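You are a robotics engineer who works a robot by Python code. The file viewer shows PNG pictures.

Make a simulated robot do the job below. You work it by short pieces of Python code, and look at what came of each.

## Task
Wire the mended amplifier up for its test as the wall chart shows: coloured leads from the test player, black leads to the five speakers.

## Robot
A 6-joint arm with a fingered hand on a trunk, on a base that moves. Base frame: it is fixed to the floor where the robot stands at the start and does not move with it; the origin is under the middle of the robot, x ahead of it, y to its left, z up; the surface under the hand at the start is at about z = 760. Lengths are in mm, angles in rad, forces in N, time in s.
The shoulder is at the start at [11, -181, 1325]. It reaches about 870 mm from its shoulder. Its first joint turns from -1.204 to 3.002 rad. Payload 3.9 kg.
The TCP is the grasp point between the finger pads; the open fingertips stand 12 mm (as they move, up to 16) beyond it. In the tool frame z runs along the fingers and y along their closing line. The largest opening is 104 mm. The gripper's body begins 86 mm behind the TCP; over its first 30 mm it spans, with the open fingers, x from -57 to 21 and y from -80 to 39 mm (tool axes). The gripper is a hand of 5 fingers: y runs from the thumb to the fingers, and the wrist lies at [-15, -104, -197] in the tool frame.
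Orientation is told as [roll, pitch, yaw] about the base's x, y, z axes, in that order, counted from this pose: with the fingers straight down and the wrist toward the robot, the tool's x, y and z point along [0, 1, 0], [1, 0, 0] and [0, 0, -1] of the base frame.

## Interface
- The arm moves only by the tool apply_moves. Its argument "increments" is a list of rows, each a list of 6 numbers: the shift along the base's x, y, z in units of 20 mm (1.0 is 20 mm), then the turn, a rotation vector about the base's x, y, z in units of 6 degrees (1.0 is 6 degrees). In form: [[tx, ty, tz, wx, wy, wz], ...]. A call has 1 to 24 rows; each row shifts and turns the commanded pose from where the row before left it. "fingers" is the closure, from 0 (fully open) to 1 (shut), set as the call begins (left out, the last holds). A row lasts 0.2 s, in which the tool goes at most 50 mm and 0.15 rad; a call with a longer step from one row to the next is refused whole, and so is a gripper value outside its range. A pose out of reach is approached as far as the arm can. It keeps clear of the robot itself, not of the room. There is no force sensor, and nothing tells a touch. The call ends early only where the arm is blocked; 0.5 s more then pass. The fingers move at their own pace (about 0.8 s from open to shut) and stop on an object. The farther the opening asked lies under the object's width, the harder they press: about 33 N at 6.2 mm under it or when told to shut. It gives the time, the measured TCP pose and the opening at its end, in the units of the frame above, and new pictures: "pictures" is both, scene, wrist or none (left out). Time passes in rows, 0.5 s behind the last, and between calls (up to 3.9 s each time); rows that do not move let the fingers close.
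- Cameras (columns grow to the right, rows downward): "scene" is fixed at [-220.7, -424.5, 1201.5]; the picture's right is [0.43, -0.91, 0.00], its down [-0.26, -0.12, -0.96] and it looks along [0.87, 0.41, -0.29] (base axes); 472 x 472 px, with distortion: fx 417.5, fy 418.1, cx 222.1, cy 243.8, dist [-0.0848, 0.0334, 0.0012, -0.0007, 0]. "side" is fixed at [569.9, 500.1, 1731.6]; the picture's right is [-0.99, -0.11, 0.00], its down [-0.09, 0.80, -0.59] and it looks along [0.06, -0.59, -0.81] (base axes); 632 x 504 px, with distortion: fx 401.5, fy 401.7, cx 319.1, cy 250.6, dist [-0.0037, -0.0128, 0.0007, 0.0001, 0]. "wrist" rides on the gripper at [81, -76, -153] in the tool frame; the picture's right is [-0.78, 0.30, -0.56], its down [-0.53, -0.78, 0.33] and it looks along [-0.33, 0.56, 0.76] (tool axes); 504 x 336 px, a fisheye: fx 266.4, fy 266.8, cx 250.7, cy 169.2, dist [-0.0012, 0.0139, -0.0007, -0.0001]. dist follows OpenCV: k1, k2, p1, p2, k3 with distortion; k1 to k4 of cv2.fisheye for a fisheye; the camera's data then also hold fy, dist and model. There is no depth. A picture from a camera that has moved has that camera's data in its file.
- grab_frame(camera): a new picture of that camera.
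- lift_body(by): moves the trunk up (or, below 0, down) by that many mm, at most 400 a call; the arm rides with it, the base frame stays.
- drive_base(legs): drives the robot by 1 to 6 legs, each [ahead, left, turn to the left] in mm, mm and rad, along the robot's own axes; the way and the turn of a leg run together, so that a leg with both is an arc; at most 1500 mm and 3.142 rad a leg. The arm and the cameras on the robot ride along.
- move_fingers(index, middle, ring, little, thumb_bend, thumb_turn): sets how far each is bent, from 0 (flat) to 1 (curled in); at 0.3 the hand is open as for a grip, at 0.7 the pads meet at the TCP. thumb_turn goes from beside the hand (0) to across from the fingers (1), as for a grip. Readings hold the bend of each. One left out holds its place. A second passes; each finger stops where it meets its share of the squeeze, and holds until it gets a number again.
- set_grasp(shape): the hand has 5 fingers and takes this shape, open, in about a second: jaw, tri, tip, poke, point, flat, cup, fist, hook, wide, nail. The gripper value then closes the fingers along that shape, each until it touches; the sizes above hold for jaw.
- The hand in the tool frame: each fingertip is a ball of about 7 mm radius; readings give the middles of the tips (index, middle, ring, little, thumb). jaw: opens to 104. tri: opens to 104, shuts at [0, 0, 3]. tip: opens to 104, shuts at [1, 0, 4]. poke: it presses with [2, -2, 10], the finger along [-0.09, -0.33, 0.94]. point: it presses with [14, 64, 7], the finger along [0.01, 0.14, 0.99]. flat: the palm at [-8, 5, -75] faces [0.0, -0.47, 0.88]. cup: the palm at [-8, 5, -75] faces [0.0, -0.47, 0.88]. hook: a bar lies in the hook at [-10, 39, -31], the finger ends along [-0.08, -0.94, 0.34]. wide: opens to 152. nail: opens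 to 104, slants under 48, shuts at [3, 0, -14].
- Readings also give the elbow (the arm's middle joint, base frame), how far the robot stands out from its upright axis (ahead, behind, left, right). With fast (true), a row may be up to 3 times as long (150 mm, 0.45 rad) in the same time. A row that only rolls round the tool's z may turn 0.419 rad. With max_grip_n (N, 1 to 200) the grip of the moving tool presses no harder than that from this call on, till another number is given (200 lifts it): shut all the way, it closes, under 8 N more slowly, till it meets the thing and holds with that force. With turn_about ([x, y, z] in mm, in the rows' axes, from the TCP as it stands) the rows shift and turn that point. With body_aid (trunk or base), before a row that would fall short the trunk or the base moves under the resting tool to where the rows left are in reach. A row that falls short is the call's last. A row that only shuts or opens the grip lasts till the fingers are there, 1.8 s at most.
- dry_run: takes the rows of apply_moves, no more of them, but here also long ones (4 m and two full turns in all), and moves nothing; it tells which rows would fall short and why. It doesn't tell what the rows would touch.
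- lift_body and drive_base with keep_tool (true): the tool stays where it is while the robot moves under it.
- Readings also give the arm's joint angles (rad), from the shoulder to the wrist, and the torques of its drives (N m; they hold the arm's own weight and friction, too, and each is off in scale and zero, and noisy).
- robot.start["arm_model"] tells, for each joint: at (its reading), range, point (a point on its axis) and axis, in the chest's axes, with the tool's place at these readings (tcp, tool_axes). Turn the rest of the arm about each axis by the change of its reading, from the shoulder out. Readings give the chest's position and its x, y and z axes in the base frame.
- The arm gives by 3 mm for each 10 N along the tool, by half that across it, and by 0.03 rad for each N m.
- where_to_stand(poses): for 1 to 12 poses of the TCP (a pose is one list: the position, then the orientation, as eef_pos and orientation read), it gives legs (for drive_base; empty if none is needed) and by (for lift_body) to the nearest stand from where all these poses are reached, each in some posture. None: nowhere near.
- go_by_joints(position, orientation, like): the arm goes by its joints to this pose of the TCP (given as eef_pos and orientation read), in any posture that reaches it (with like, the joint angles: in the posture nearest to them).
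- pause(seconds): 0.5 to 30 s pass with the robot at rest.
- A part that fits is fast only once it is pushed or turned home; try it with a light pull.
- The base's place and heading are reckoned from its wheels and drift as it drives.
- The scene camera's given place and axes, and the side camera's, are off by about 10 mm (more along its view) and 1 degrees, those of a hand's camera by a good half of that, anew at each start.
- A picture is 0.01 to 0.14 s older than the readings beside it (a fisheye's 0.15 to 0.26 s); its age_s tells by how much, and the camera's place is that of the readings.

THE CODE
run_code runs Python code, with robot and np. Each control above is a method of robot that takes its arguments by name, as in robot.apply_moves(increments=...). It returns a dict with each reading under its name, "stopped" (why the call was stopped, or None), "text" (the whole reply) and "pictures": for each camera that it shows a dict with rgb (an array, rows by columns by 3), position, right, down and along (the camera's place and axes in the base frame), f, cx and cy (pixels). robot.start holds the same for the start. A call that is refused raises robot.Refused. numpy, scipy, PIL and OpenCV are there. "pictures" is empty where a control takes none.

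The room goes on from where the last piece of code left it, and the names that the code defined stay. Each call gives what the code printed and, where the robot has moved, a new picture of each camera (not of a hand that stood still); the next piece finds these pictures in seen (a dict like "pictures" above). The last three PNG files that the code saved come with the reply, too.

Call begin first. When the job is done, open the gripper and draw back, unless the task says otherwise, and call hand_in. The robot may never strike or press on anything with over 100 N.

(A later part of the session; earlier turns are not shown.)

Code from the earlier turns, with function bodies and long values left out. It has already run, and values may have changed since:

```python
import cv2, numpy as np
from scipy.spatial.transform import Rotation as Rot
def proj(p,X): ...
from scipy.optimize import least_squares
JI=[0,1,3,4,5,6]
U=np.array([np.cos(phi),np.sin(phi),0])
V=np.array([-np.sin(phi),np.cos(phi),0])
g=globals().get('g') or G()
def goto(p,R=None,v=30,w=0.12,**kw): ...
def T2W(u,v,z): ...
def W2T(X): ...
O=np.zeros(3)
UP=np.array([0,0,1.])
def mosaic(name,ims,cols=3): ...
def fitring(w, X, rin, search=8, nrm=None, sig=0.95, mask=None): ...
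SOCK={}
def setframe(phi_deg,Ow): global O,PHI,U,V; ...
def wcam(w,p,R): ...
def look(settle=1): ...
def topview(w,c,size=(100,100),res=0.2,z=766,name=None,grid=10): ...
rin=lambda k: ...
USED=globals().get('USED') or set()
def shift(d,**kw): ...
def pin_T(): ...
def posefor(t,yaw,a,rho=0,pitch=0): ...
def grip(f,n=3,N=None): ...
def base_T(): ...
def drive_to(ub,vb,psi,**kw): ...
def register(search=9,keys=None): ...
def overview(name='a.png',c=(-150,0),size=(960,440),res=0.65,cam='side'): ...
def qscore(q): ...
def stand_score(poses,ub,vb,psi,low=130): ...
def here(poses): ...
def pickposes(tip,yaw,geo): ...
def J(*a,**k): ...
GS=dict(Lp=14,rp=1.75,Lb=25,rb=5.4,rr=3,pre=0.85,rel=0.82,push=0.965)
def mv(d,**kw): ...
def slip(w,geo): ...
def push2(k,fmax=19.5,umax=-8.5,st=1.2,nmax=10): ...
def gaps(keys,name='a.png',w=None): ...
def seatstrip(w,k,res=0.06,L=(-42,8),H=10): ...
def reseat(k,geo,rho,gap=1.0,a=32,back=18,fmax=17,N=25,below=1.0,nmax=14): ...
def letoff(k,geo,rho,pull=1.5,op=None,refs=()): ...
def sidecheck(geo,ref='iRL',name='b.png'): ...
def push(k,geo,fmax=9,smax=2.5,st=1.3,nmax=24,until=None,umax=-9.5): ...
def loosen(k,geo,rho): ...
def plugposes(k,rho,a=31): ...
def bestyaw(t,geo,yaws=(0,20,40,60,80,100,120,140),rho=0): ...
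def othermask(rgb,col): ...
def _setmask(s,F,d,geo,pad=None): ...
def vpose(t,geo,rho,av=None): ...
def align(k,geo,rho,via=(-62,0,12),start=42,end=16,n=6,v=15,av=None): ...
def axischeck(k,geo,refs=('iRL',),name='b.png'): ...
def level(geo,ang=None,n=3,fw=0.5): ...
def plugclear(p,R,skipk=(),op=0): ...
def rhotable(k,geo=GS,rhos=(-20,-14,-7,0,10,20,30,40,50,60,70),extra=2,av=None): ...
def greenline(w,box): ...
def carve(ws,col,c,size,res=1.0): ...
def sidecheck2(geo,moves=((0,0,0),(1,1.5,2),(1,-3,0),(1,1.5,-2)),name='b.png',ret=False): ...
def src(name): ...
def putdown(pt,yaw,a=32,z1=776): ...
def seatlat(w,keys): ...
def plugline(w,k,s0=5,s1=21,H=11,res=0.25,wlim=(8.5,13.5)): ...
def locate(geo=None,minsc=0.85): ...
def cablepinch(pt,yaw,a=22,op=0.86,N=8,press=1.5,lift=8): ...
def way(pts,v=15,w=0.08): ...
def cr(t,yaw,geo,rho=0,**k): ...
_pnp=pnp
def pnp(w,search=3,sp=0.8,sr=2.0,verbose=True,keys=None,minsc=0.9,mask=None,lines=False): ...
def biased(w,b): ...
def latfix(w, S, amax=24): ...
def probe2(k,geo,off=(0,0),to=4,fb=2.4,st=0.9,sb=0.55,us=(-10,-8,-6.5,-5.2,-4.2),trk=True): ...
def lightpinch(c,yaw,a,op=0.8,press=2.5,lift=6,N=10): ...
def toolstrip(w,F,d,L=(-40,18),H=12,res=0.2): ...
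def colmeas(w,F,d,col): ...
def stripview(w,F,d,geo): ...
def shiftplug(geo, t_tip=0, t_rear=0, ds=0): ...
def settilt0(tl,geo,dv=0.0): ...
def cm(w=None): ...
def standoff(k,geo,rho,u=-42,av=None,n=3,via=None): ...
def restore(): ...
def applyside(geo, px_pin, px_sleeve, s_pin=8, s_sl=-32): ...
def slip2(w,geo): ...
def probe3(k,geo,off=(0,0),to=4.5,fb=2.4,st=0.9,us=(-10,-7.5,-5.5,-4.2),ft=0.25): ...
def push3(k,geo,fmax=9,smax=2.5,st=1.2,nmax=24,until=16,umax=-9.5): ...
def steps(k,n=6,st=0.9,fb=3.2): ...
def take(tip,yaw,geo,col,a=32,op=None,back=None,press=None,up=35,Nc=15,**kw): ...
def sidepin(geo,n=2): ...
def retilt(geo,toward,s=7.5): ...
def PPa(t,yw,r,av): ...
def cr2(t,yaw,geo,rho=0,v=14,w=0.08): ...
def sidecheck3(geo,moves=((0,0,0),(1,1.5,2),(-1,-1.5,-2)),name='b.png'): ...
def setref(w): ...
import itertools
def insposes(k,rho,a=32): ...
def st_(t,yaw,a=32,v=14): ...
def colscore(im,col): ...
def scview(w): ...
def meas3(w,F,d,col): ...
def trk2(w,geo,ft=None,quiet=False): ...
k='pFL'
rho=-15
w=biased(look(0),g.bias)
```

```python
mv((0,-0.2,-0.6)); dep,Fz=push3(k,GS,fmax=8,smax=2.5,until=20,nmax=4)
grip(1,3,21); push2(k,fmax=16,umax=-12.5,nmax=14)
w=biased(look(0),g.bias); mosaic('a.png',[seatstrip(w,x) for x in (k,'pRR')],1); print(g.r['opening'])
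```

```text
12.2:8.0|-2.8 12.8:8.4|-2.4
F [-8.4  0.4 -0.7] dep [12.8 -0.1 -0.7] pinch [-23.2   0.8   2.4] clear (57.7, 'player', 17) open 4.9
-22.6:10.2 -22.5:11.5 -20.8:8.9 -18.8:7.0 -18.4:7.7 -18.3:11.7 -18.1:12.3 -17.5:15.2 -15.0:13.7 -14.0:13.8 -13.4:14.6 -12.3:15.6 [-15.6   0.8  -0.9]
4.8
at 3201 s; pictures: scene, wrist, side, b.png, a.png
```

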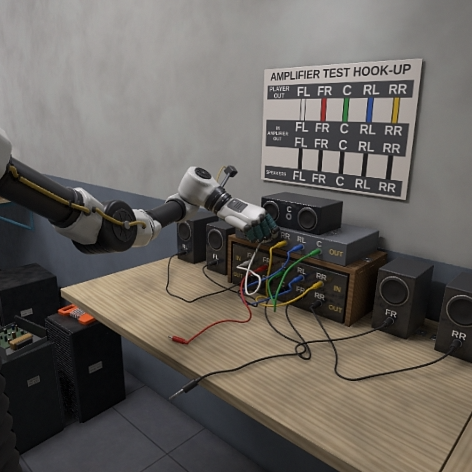

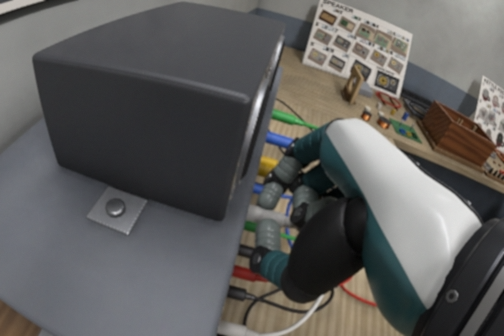

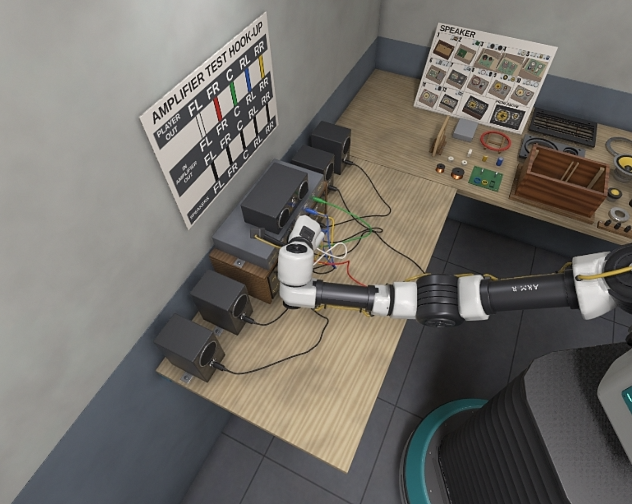

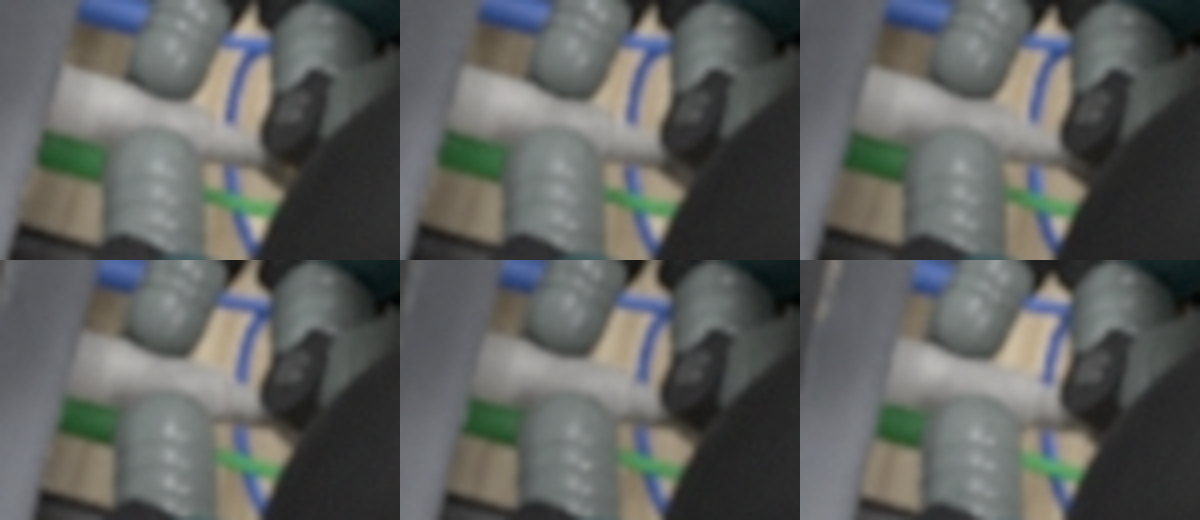

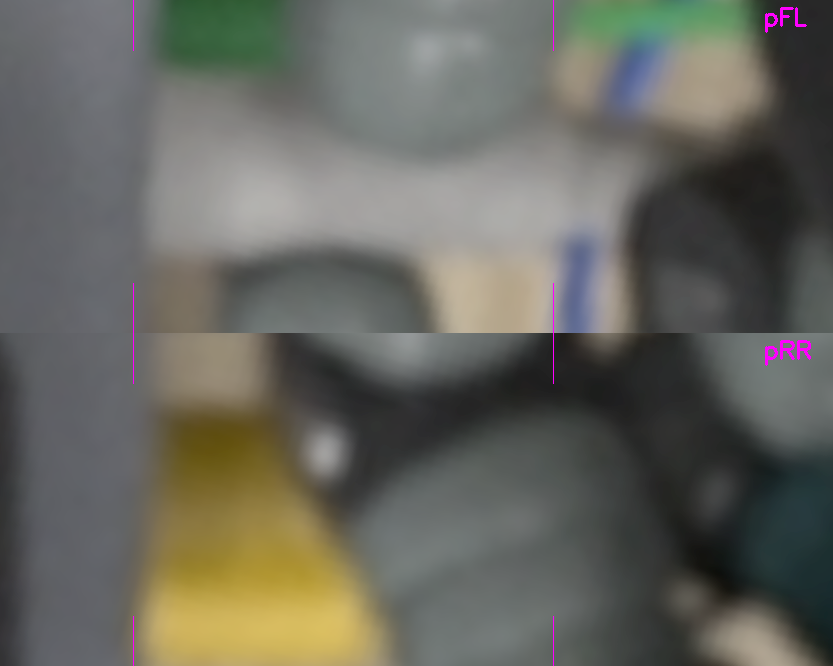

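```python
gp=letoff(k,GS,rho,pull=-0.5,refs=('pRR','pRL'))
```

```text
pull ['-4.6', '-4.3', '-1.0', '1.1'] final gap [0.3 0.7 0.6] rings 1 cost 0.50
at 3208 s; pictures: scene, wrist, side, a.png
```

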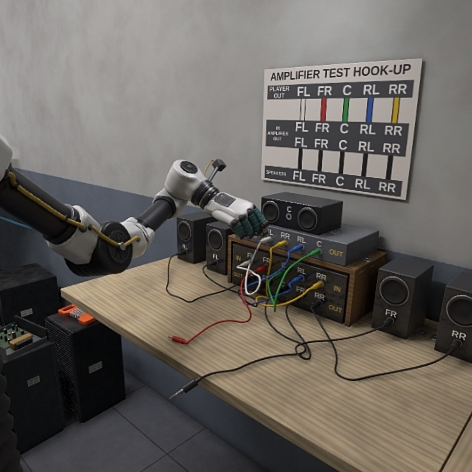

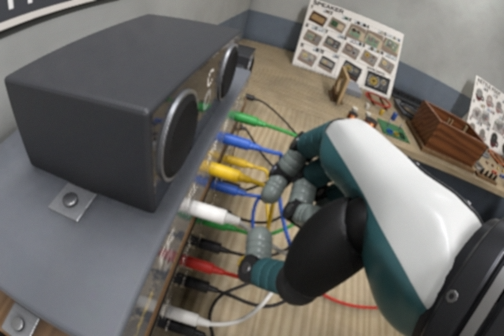

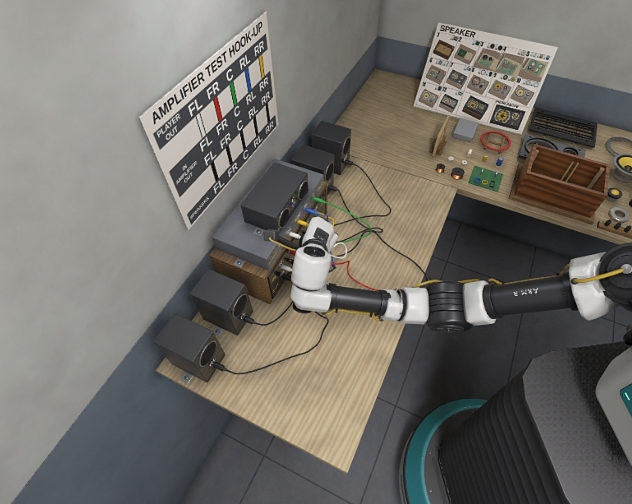

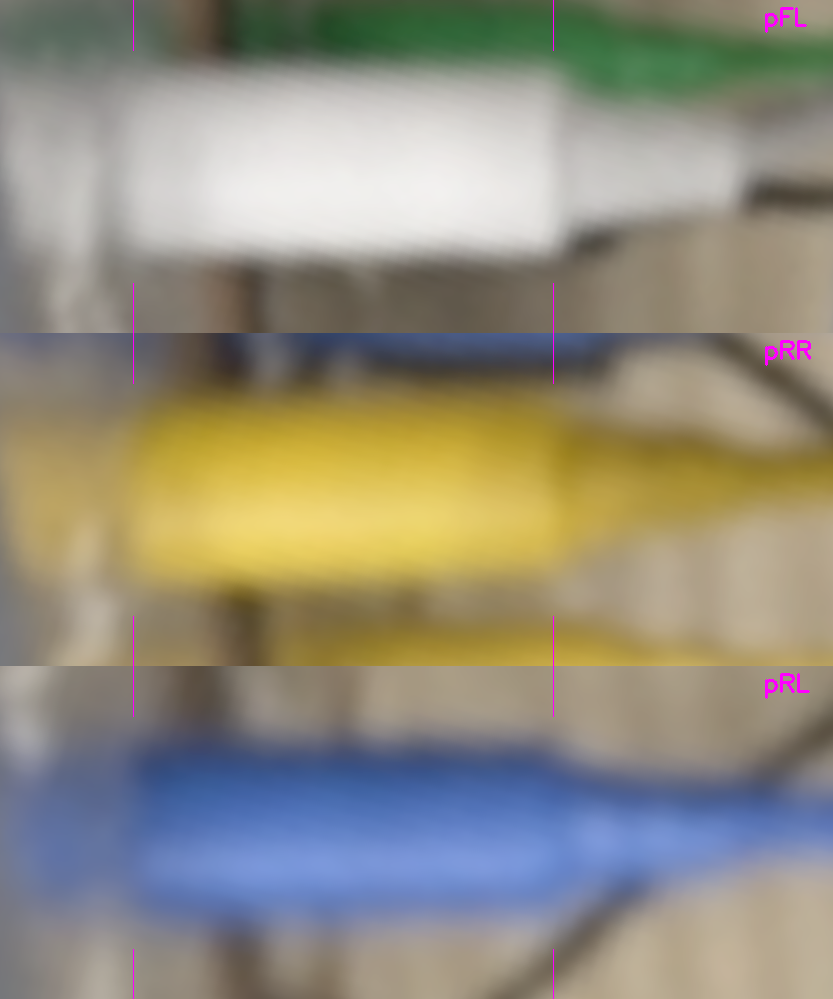

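```python
shift((-10,10,25),n=3); shift((-60,20,25),n=4)
overview('a.png',c=(-200,20),size=(500,440),res=0.5)
for yw in (180,160):
    pa=[posefor((-262,18,830),yw,20),posefor((-262,18,768),yw,20),posefor((-235,120,830),110,20),posefor((-230,90,770),100,20)]; res=[]
    for st in itertools.product((-750,-780,-820),(-60,0,60,110),(20,28,35,42)):
        res.append((round(stand_score(pa,*st),2),st))
    res.sort(reverse=True); print(yw,res[:6])
pb=pickposes((-238,180),98,GS); res=[]
for st in itertools.product((-750,-780,-800),(110,150,190,230),(28,35,42)):
    s=[stand_score(pb,*st),stand_score(insposes('pFR',-14,27),*st)]
    res.append((round(min(s),2),np.round(s,2).tolist(),st))
res.sort(reverse=True); print(res[:6])
```

```text
180 [(0.48, (-820, 60, 42)), (0.44, (-820, 110, 42)), (0.37, (-780, 110, 35)), (0.36, (-820, 110, 35)), (0.36, (-820, 0, 42)), (0.35, (-780, 60, 42))]
160 [(0.5, (-820, 110, 35)), (0.48, (-820, 60, 42)), (0.37, (-780, 110, 35)), (0.37, (-820, 60, 35)), (0.36, (-820, 110, 28)), (0.36, (-820, 0, 42))]
[(0.23, [0.28, 0.23], (-750, 230, 28)), (0.23, [0.25, 0.23], (-750, 190, 28)), (np.float64(0.18), [0.35, 0.18], (-780, 230, 28)), (np.float64(0.18), [0.25, 0.18], (-750, 150, 28)), (np.float64(0.16), [0.3, 0.16], (-780, 150, 35)), (np.float64(0.14), [0.27, 0.14], (-800, 190, 35))]
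at 3210 s; pictures: scene, wrist, side, a.png
```

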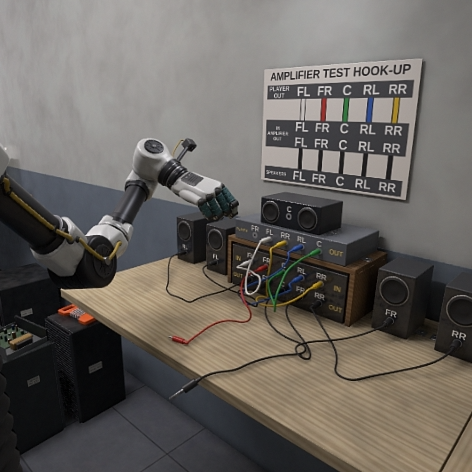

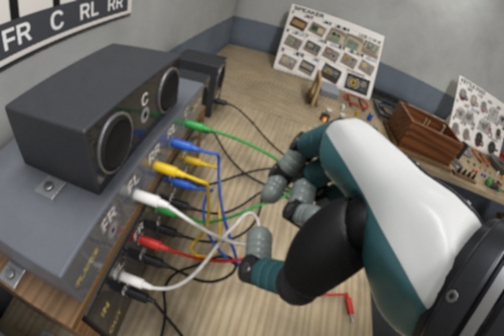

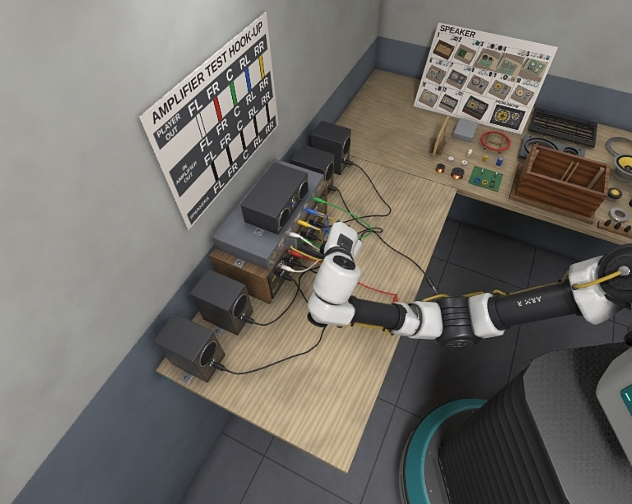

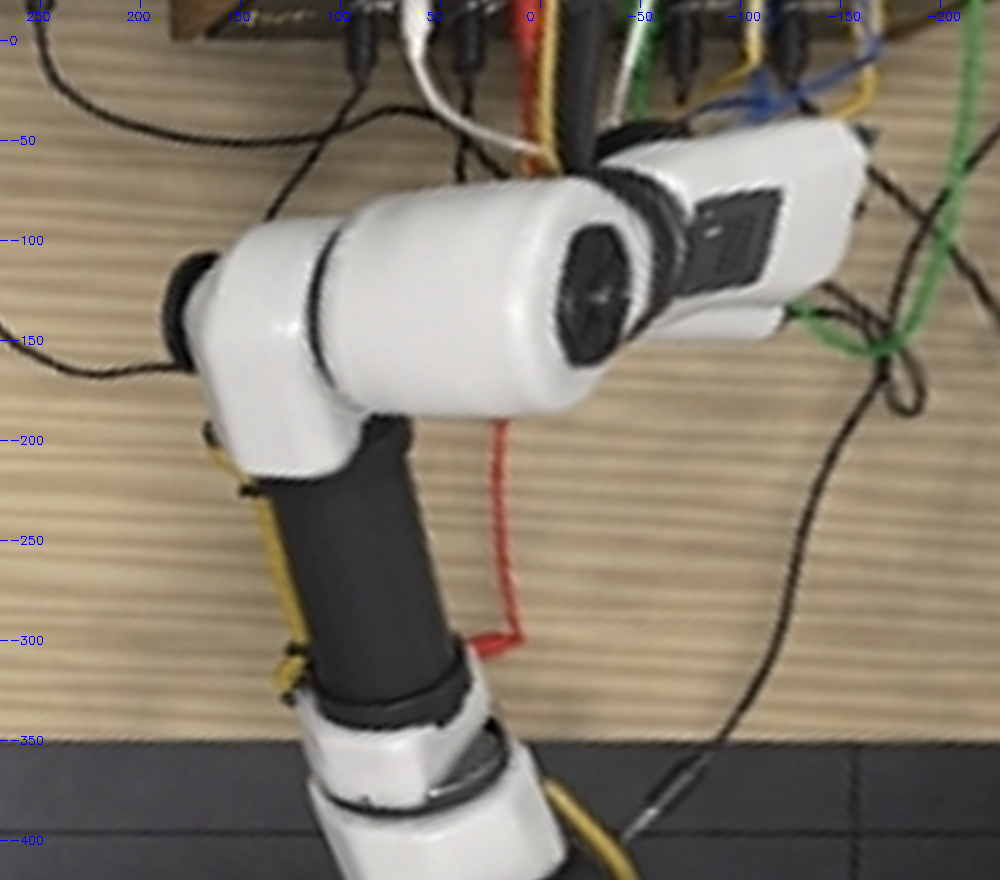

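```python
st=(-805,95,38); hp=posefor((-200,90,950),45,28)
print(stand_score([posefor((-262,18,830),175,17),posefor((-262,18,768),175,17),posefor((-235,120,830),110,17),posefor((-230,90,770),100,17)],*st),stand_score([hp],*st),here([hp]))
shift((-50,0,0),n=3)
drive_to(*st,keep_tool=True); print(pin_T().round(0), g.r['stopped'])
look(2); register()
```

```text
0.4282414768846017 0.16943728138810535 [0.18]
base [-786.8  214.6   32.8]
[-168.   84.  985.] None
pnp ['pFR', 'sC'] {} rms 0.0 max 0.0 d(uvz) [ 0.08 -2.13 -1.01] rot [ 1.2 -1.5 -2.4] sd [0.72 1.88 2.71]
too few rings
at 3212 s; pictures: scene, wrist, side
```

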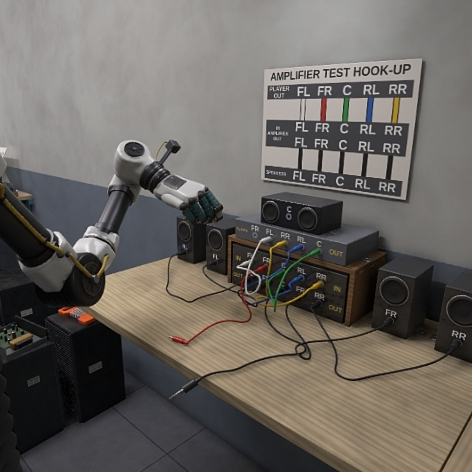

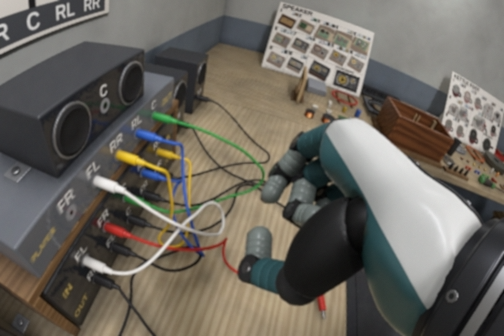

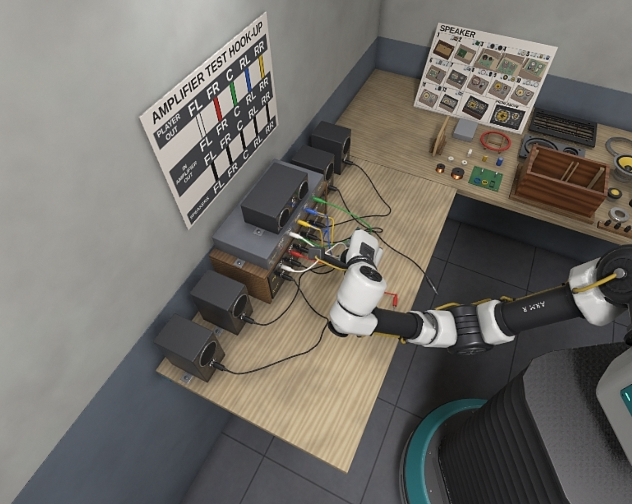

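```python
print(g.q[JI].round(2),qscore(g.q))
for n in ['pnp','locate','biased','fit_seated']: print(src(n))
```

```text
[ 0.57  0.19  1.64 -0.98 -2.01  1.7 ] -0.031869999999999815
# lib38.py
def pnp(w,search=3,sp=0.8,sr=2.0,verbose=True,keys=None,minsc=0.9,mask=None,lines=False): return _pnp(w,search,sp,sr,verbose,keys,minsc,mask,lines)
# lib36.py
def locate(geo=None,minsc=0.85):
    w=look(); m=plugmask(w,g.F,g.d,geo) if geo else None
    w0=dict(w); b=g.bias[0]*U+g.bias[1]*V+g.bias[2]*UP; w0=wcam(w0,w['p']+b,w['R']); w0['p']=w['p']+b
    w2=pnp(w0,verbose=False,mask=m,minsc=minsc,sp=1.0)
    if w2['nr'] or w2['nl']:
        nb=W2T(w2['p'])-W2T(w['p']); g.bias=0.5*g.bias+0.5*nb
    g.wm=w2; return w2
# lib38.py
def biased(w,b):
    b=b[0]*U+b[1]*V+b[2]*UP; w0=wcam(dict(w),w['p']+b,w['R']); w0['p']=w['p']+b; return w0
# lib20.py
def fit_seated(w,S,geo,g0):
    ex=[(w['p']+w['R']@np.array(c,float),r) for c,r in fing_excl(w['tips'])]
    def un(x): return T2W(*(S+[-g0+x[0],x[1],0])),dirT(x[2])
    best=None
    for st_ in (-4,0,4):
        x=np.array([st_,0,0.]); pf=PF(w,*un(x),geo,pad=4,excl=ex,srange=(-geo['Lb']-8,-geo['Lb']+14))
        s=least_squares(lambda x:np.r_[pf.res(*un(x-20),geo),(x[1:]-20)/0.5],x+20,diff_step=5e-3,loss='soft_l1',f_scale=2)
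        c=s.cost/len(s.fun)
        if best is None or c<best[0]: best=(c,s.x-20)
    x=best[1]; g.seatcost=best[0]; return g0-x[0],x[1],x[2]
at 3212 s; pictures: none, as the robot has not moved
```

```python
J(*hp); print(g.q[JI].round(2),qscore(g.q))
import inspect,re,glob
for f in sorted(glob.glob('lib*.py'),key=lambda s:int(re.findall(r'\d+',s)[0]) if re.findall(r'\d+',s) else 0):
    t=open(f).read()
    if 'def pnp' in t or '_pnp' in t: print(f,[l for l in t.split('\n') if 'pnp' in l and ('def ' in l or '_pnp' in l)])
t=open(_pnp.__code__.co_filename).read() if _pnp.__code__.co_filename.endswith('.py') else ''
print(_pnp.__code__.co_filename)
```

```text
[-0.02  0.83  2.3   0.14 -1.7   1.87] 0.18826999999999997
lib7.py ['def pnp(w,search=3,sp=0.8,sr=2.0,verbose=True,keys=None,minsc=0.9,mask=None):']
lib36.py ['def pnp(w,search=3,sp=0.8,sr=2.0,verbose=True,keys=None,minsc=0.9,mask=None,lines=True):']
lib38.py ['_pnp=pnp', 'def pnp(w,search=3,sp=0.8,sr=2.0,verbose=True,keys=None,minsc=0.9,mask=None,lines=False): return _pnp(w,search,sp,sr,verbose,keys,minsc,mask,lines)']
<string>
at 3216 s; pictures: scene, wrist, side
```

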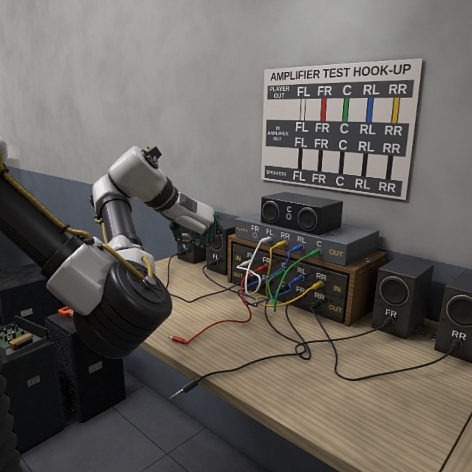

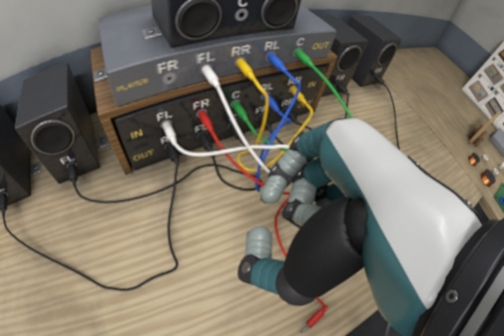

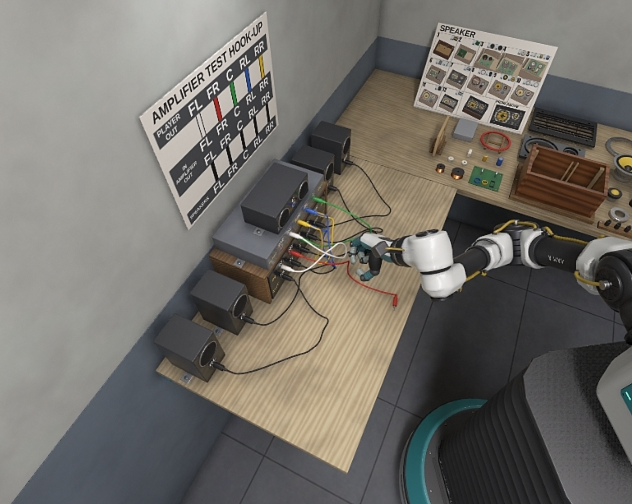

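```python
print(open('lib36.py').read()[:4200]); print(src('rect')); print(src('wcam')); print(src('setframe')); print(src('proj'))
```

```text
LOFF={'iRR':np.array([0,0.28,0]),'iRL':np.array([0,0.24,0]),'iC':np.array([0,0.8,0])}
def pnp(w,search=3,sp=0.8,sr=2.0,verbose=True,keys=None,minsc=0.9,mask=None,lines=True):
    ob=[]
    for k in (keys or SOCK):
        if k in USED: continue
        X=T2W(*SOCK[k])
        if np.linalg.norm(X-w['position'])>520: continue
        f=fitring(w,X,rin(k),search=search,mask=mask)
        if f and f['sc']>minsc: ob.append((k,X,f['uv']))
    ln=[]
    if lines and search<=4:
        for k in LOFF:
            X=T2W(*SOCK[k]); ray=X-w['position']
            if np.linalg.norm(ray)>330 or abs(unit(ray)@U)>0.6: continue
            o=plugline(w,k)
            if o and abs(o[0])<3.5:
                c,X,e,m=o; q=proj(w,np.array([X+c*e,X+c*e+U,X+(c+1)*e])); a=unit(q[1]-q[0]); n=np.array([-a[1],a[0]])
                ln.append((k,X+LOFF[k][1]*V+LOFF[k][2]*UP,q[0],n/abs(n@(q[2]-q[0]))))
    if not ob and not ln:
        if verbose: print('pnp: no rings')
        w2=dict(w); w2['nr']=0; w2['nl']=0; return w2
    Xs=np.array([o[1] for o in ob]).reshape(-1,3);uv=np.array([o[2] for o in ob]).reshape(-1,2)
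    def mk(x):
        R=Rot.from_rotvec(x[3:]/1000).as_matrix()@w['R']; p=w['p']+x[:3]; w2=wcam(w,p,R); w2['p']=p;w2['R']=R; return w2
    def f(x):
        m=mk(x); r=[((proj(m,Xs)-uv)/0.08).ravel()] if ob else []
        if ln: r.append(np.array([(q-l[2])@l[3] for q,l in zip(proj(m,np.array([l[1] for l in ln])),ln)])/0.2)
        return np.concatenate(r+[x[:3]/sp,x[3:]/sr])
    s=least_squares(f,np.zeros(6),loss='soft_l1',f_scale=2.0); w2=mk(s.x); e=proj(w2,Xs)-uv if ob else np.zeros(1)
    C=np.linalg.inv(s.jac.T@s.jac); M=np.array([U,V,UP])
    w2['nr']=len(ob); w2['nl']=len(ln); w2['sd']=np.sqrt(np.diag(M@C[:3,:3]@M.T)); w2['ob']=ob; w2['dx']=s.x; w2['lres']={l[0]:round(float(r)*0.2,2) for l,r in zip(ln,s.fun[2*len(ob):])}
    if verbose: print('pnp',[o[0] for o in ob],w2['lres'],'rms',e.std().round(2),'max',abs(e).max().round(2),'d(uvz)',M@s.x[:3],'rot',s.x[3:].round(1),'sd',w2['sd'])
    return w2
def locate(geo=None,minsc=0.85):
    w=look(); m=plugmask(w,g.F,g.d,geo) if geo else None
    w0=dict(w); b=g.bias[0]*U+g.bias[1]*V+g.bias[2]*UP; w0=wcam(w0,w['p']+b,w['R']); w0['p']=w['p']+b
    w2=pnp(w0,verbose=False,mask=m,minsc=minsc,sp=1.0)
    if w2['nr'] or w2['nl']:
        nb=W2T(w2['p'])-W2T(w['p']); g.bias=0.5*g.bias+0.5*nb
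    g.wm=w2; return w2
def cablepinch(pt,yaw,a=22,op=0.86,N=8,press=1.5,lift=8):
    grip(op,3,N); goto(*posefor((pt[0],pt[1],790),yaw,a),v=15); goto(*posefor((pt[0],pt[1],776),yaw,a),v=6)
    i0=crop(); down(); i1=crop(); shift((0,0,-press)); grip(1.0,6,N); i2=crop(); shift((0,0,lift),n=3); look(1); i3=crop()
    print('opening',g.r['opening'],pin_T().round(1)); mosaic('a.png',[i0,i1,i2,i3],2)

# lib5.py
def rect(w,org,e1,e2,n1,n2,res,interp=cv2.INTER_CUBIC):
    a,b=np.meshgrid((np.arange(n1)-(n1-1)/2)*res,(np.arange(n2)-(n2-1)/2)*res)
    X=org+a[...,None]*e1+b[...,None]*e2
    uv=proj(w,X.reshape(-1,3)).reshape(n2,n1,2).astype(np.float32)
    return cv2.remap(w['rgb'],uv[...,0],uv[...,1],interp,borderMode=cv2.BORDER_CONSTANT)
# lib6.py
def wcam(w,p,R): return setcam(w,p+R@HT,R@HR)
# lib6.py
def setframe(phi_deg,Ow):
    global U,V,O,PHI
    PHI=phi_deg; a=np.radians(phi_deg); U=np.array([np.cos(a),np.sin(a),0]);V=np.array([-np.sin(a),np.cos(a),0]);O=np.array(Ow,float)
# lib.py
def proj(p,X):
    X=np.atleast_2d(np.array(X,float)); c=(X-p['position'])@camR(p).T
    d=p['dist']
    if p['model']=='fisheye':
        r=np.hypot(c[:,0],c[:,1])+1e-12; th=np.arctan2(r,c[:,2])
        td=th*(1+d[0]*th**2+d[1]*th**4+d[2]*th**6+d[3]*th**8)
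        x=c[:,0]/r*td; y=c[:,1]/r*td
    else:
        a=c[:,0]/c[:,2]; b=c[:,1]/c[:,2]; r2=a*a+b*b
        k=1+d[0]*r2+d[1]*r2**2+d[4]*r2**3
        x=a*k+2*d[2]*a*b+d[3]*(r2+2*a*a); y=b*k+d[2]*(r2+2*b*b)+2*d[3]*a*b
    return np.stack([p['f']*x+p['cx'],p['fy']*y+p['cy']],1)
at 3216 s; pictures: none, as the robot has not moved
```

```python
code='''
def register2(search=9,zb=-0.3,syaw=5):
    for it in range(2):
        w=look(); ob=[]
        for k_ in SOCK:
            if k_ in USED: continue
            X=T2W(*SOCK[k_]); f=fitring(w,X,rin(k_),search=search if it==0 else 3)
            if f and f['sc']>0.88: ob.append((k_,X,f['uv']))
        if not ob: print('no rings'); return None
        Xs=np.array([o[1] for o in ob]); uv=np.array([o[2] for o in ob])
        def mk(x):
            R=Rot.from_rotvec(x[3:]/1000).as_matrix()@w['R']; p=w['p']+x[:3]; w2=wcam(dict(w),p,R); w2['p']=p; w2['R']=R; return w2
        s=least_squares(lambda x:np.r_[((proj(mk(x),Xs)-uv)/0.12).ravel(),(x-[0,0,zb,0,0,0])/[15,15,0.6,2.5,2.5,syaw if it==0 else 1.5]],np.zeros(6))
        w2=mk(s.x); print([o[0] for o in ob],'d(uvz)',(np.array([U,V,UP])@s.x[:3]).round(1),'rot',s.x[3:].round(1),'res',np.abs(proj(w2,Xs)-uv).max().round(2))
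        dyaw=s.x[5]/1000; pt=W2T(w2['p']); pw=w['p']
        setframe(PHI-np.degrees(dyaw),O); o=pw-(pt[0]*U+pt[1]*V); setframe(PHI,(o[0],o[1],O[2]))
    g.bias=np.array([0,0,zb],float); print('frame',round(PHI,2),O.round(1),'base',np.round(base_T(),1)); return w2
'''
open('lib51.py','w').write(code); exec(code)
J(*posefor((-190,80,965),42,28)); look(2); register2()
drive_to(*st,keep_tool=True); print(pin_T().round(0), g.r['stopped']); look(2); register2()
```

```text
['pFR', 'sC'] d(uvz) [ 0.3 -2.7 -0.6] rot [ 0.6  0.7 -0.5] res 0.02
['pFR', 'sC'] d(uvz) [-0.  -0.  -0.6] rot [0.4 0.9 0. ] res 0.02
frame -19.16 [ 713.5 -164.4    0.1] base [-786.5  212.1   32.8]
base [-806.1   97.9   37.9]
[-188.   78.  962.] None
['pFR', 'sC'] d(uvz) [ 1.4 -0.6 -0.5] rot [ 0.9  0.3 -1.9] res 0.03
['pFR', 'sC'] d(uvz) [-0.1  0.2 -0.5] rot [ 0.7  0.4 -0.1] res 0.03
frame -19.04 [ 712.6 -163.3    0.1] base [-804.7   98.8   37.7]
at 3223 s; pictures: scene, wrist, side
```

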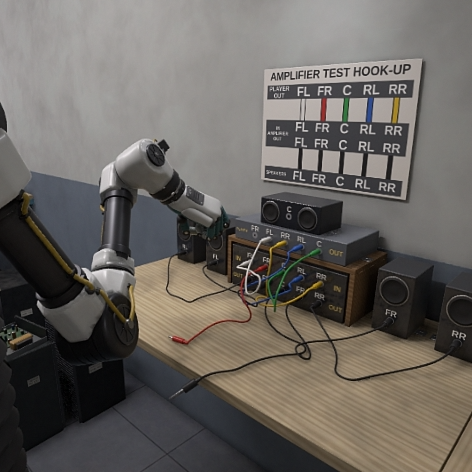

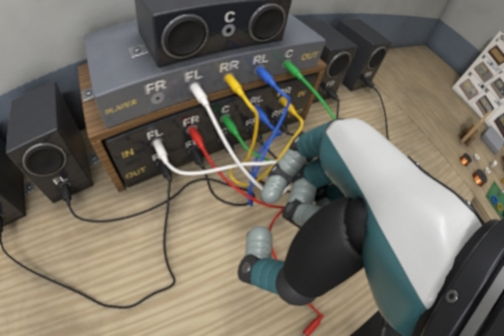

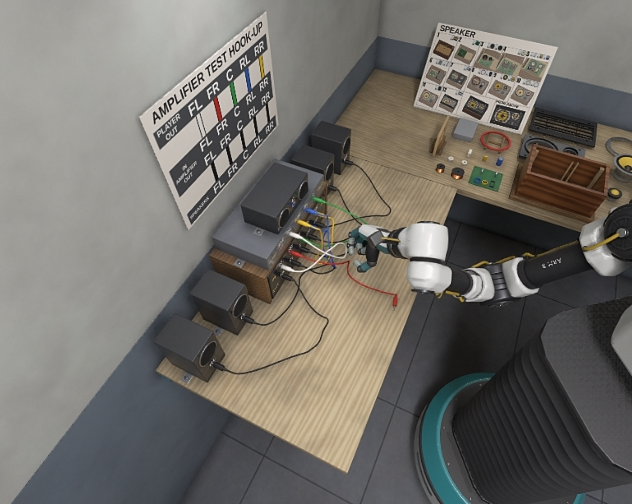

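```python
seq=[posefor((-240,85,950),70,22),posefor((-255,70,920),115,18),posefor((-255,40,880),150,17),posefor((-250,30,840),172,17)]
print(here(seq))
for p_,R_ in seq: J(p_,R_,fingers=0.86)
w=look(1); topview(w,(-280,20),(160,140),0.2,z=763,name='a.png',grid=10)
```

```text
[0.16, None, None, np.float64(0.63)]
jgoto: no good posture None
Traceback (most recent call last):
  File "code404", line 3, in <module>
    for p_,R_ in seq: J(p_,R_,fingers=0.86)
                      ~^^^^^^^^^^^^^^^^^^^^
RuntimeError: jgoto failed
at 3225 s; pictures: scene, wrist, side
```

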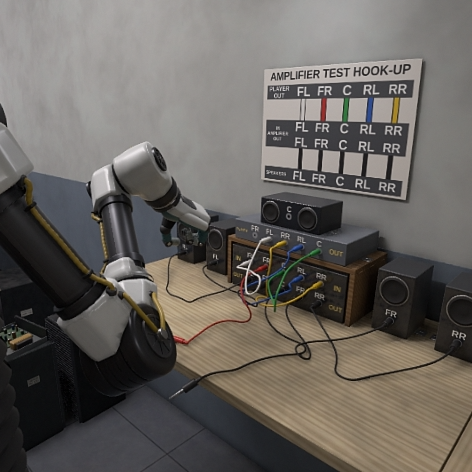

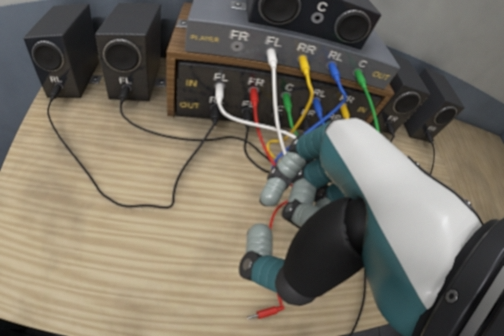

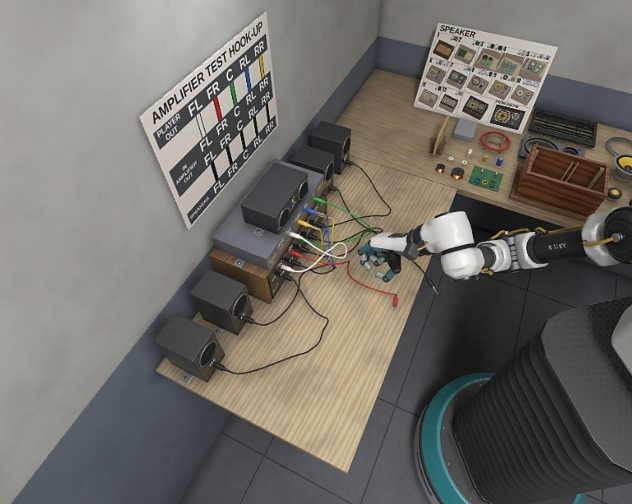

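```python
seq=[posefor((-235,140,870),80,20),posefor((-235,125,825),110,17),posefor((-240,90,815),135,17),posefor((-248,55,815),155,17),posefor((-250,30,830),172,17)]
print(here(seq))
if all(x is not None and x>0.1 for x in here(seq)):
    for p_,R_ in seq: J(p_,R_,fingers=0.86)
    w=look(1); topview(w,(-280,20),(160,140),0.2,z=763,name='a.png',grid=10)
```

```text
[0.29, 0.45, 0.54, 0.66, np.float64(0.62)]
at 3234 s; pictures: scene, wrist, side, a.png
```

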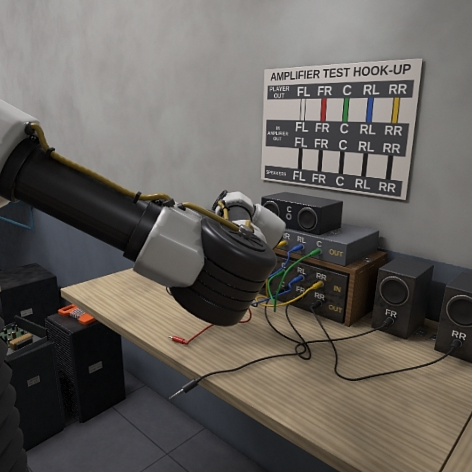

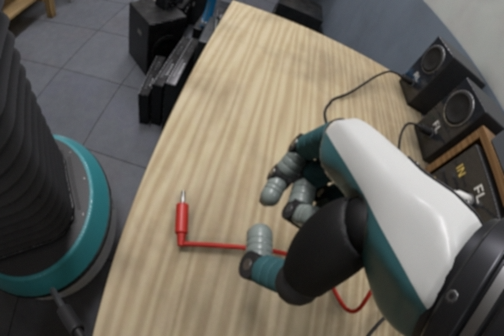

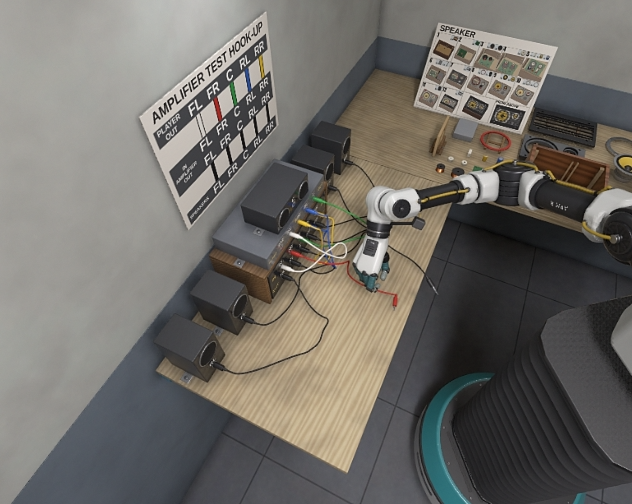

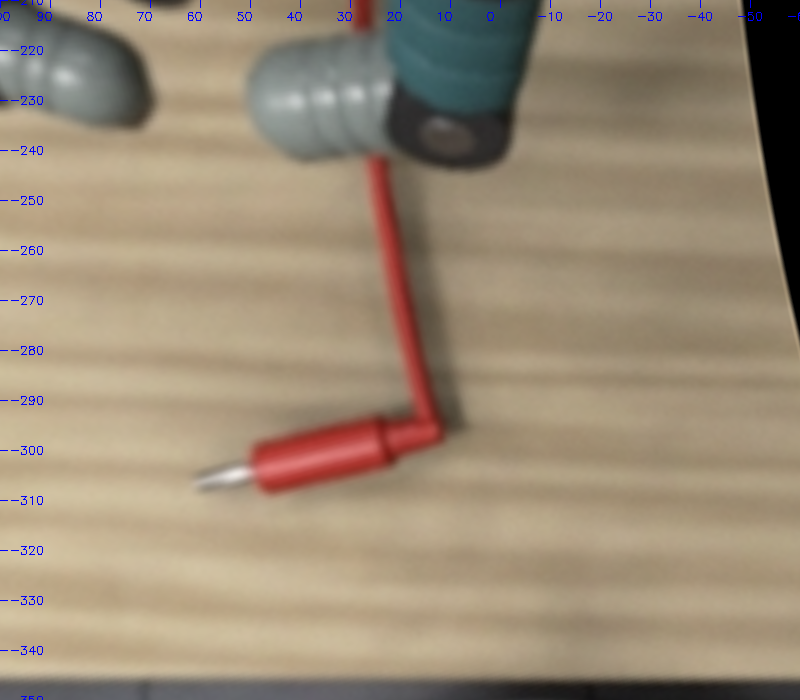

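```python
print(here([posefor((-262,19.5,790),180,17),posefor((-262,19.5,768),180,17)]))
cablepinch((-262,19.5),180,a=17)
```

```text
[0.58, np.float64(0.55)]
down at 7.4 [-0.2 -0.2  4.5]
opening 0.1 [-262.8   20.3  772.2]
at 3245 s; pictures: scene, wrist, side, a.png
```

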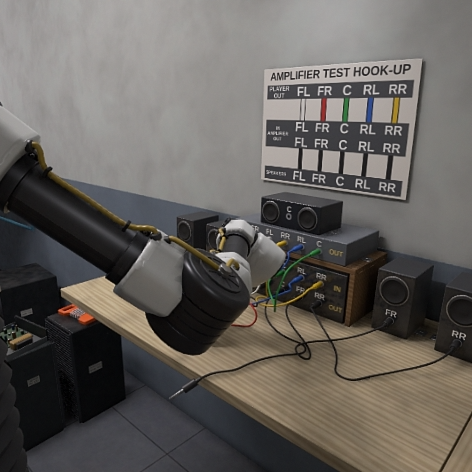

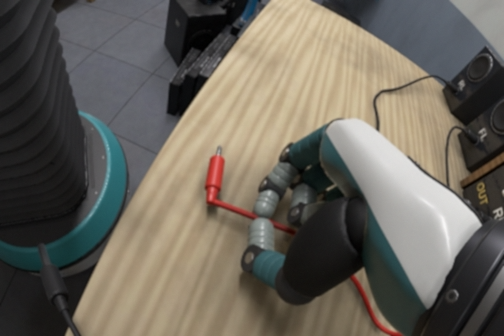

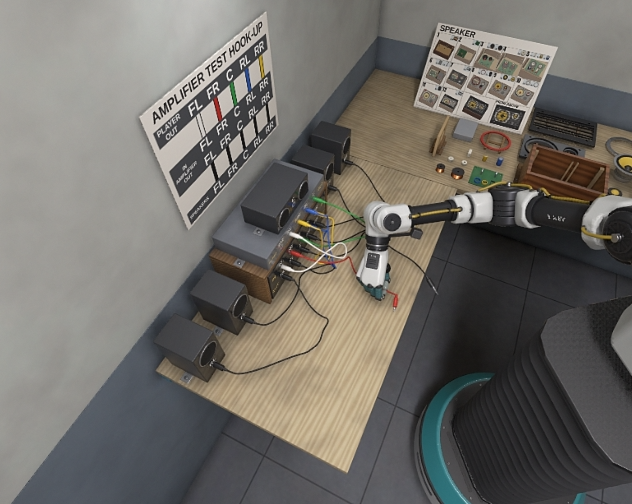

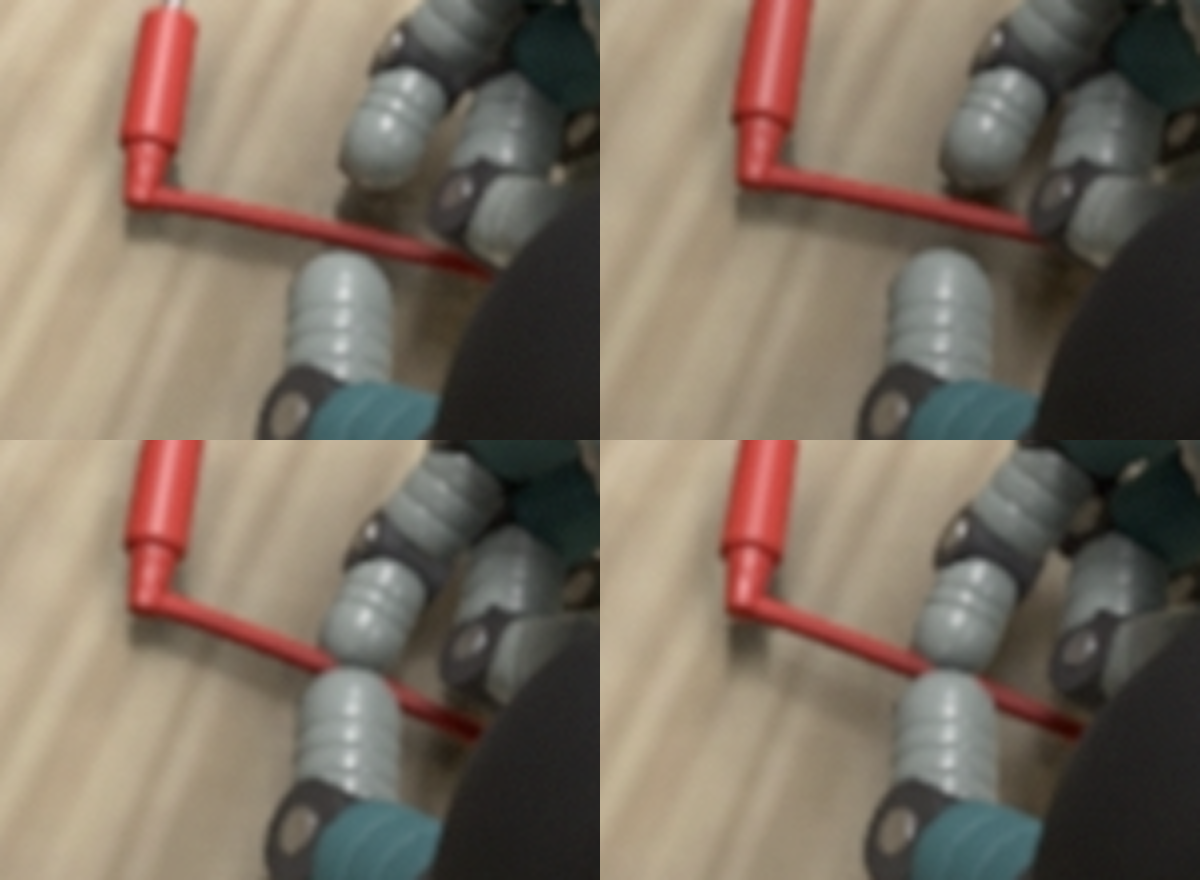

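```python
ims=[]
goto(*posefor((-260,28,822),175,17),v=12)
for t,y in [((-255,70,822),150),((-250,120,822),128),((-250,165,822),115)]:
    J(*posefor(t,y,17),v=14,w=0.08)
ims.append(look(0)['rgb'])
for t,y in [((-250,166,811),115),((-243,151,797),115),((-232,127,775),115)]:
    goto(*posefor(t,y,17),v=8); ims.append(look(0)['rgb'])
mosaic('a.png',ims,2)
```

```text
at 3258 s; pictures: scene, wrist, side, a.png
```

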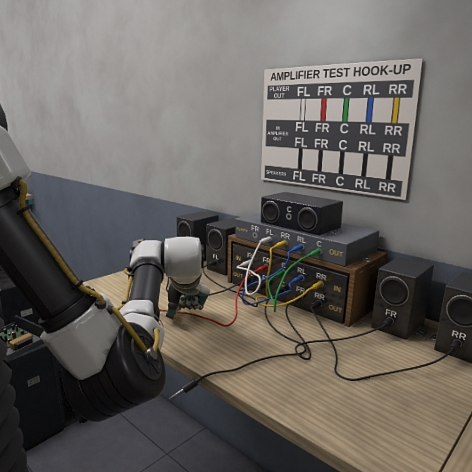

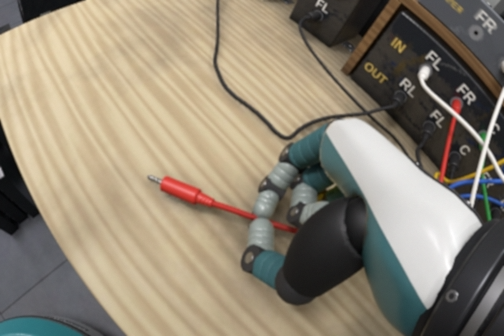

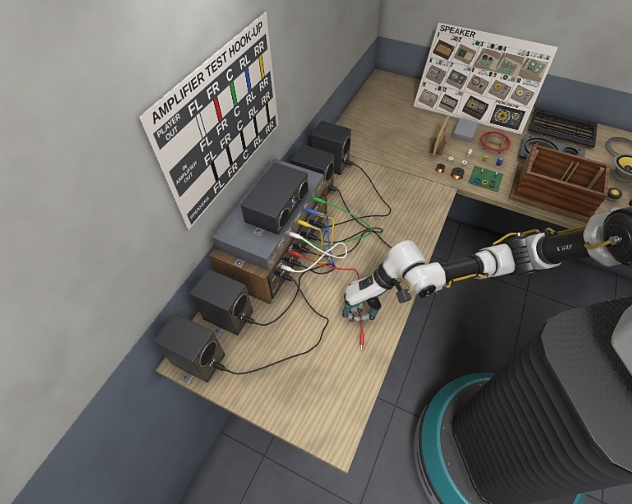

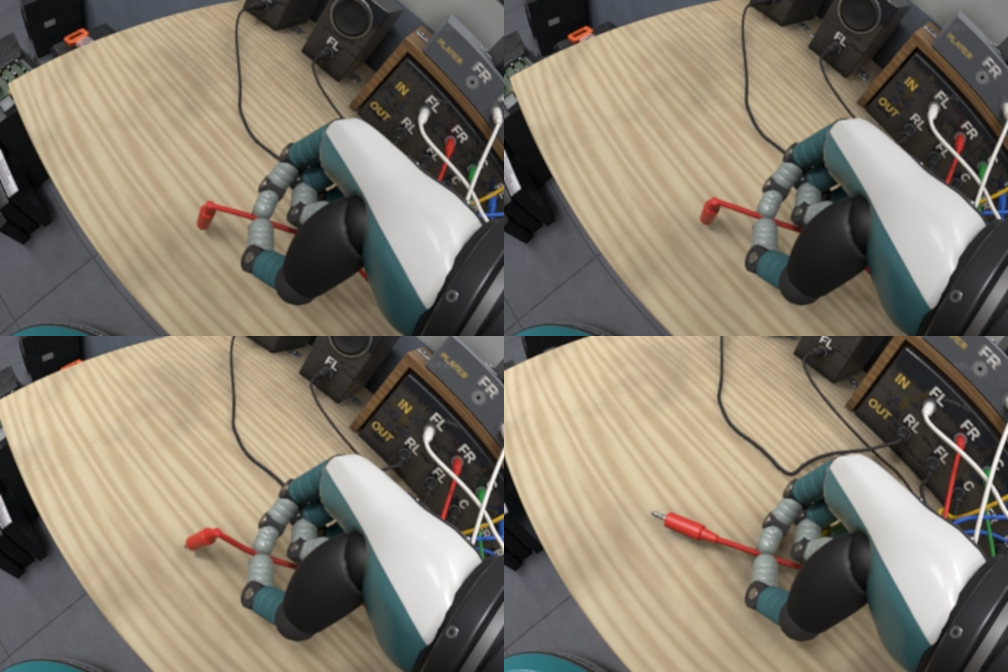

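```python
goto(*posefor((-232,127,768.5),115,17),v=5); grip(0.81,4,8); shift((0,0,50),n=5)
goto(*posefor((-235,130,825),110,26),v=12); w=look(1)
topview(w,(-250,160),(180,140),0.2,z=765,name='a.png',grid=10)
```

```text
at 3265 s; pictures: scene, wrist, side, a.png
```

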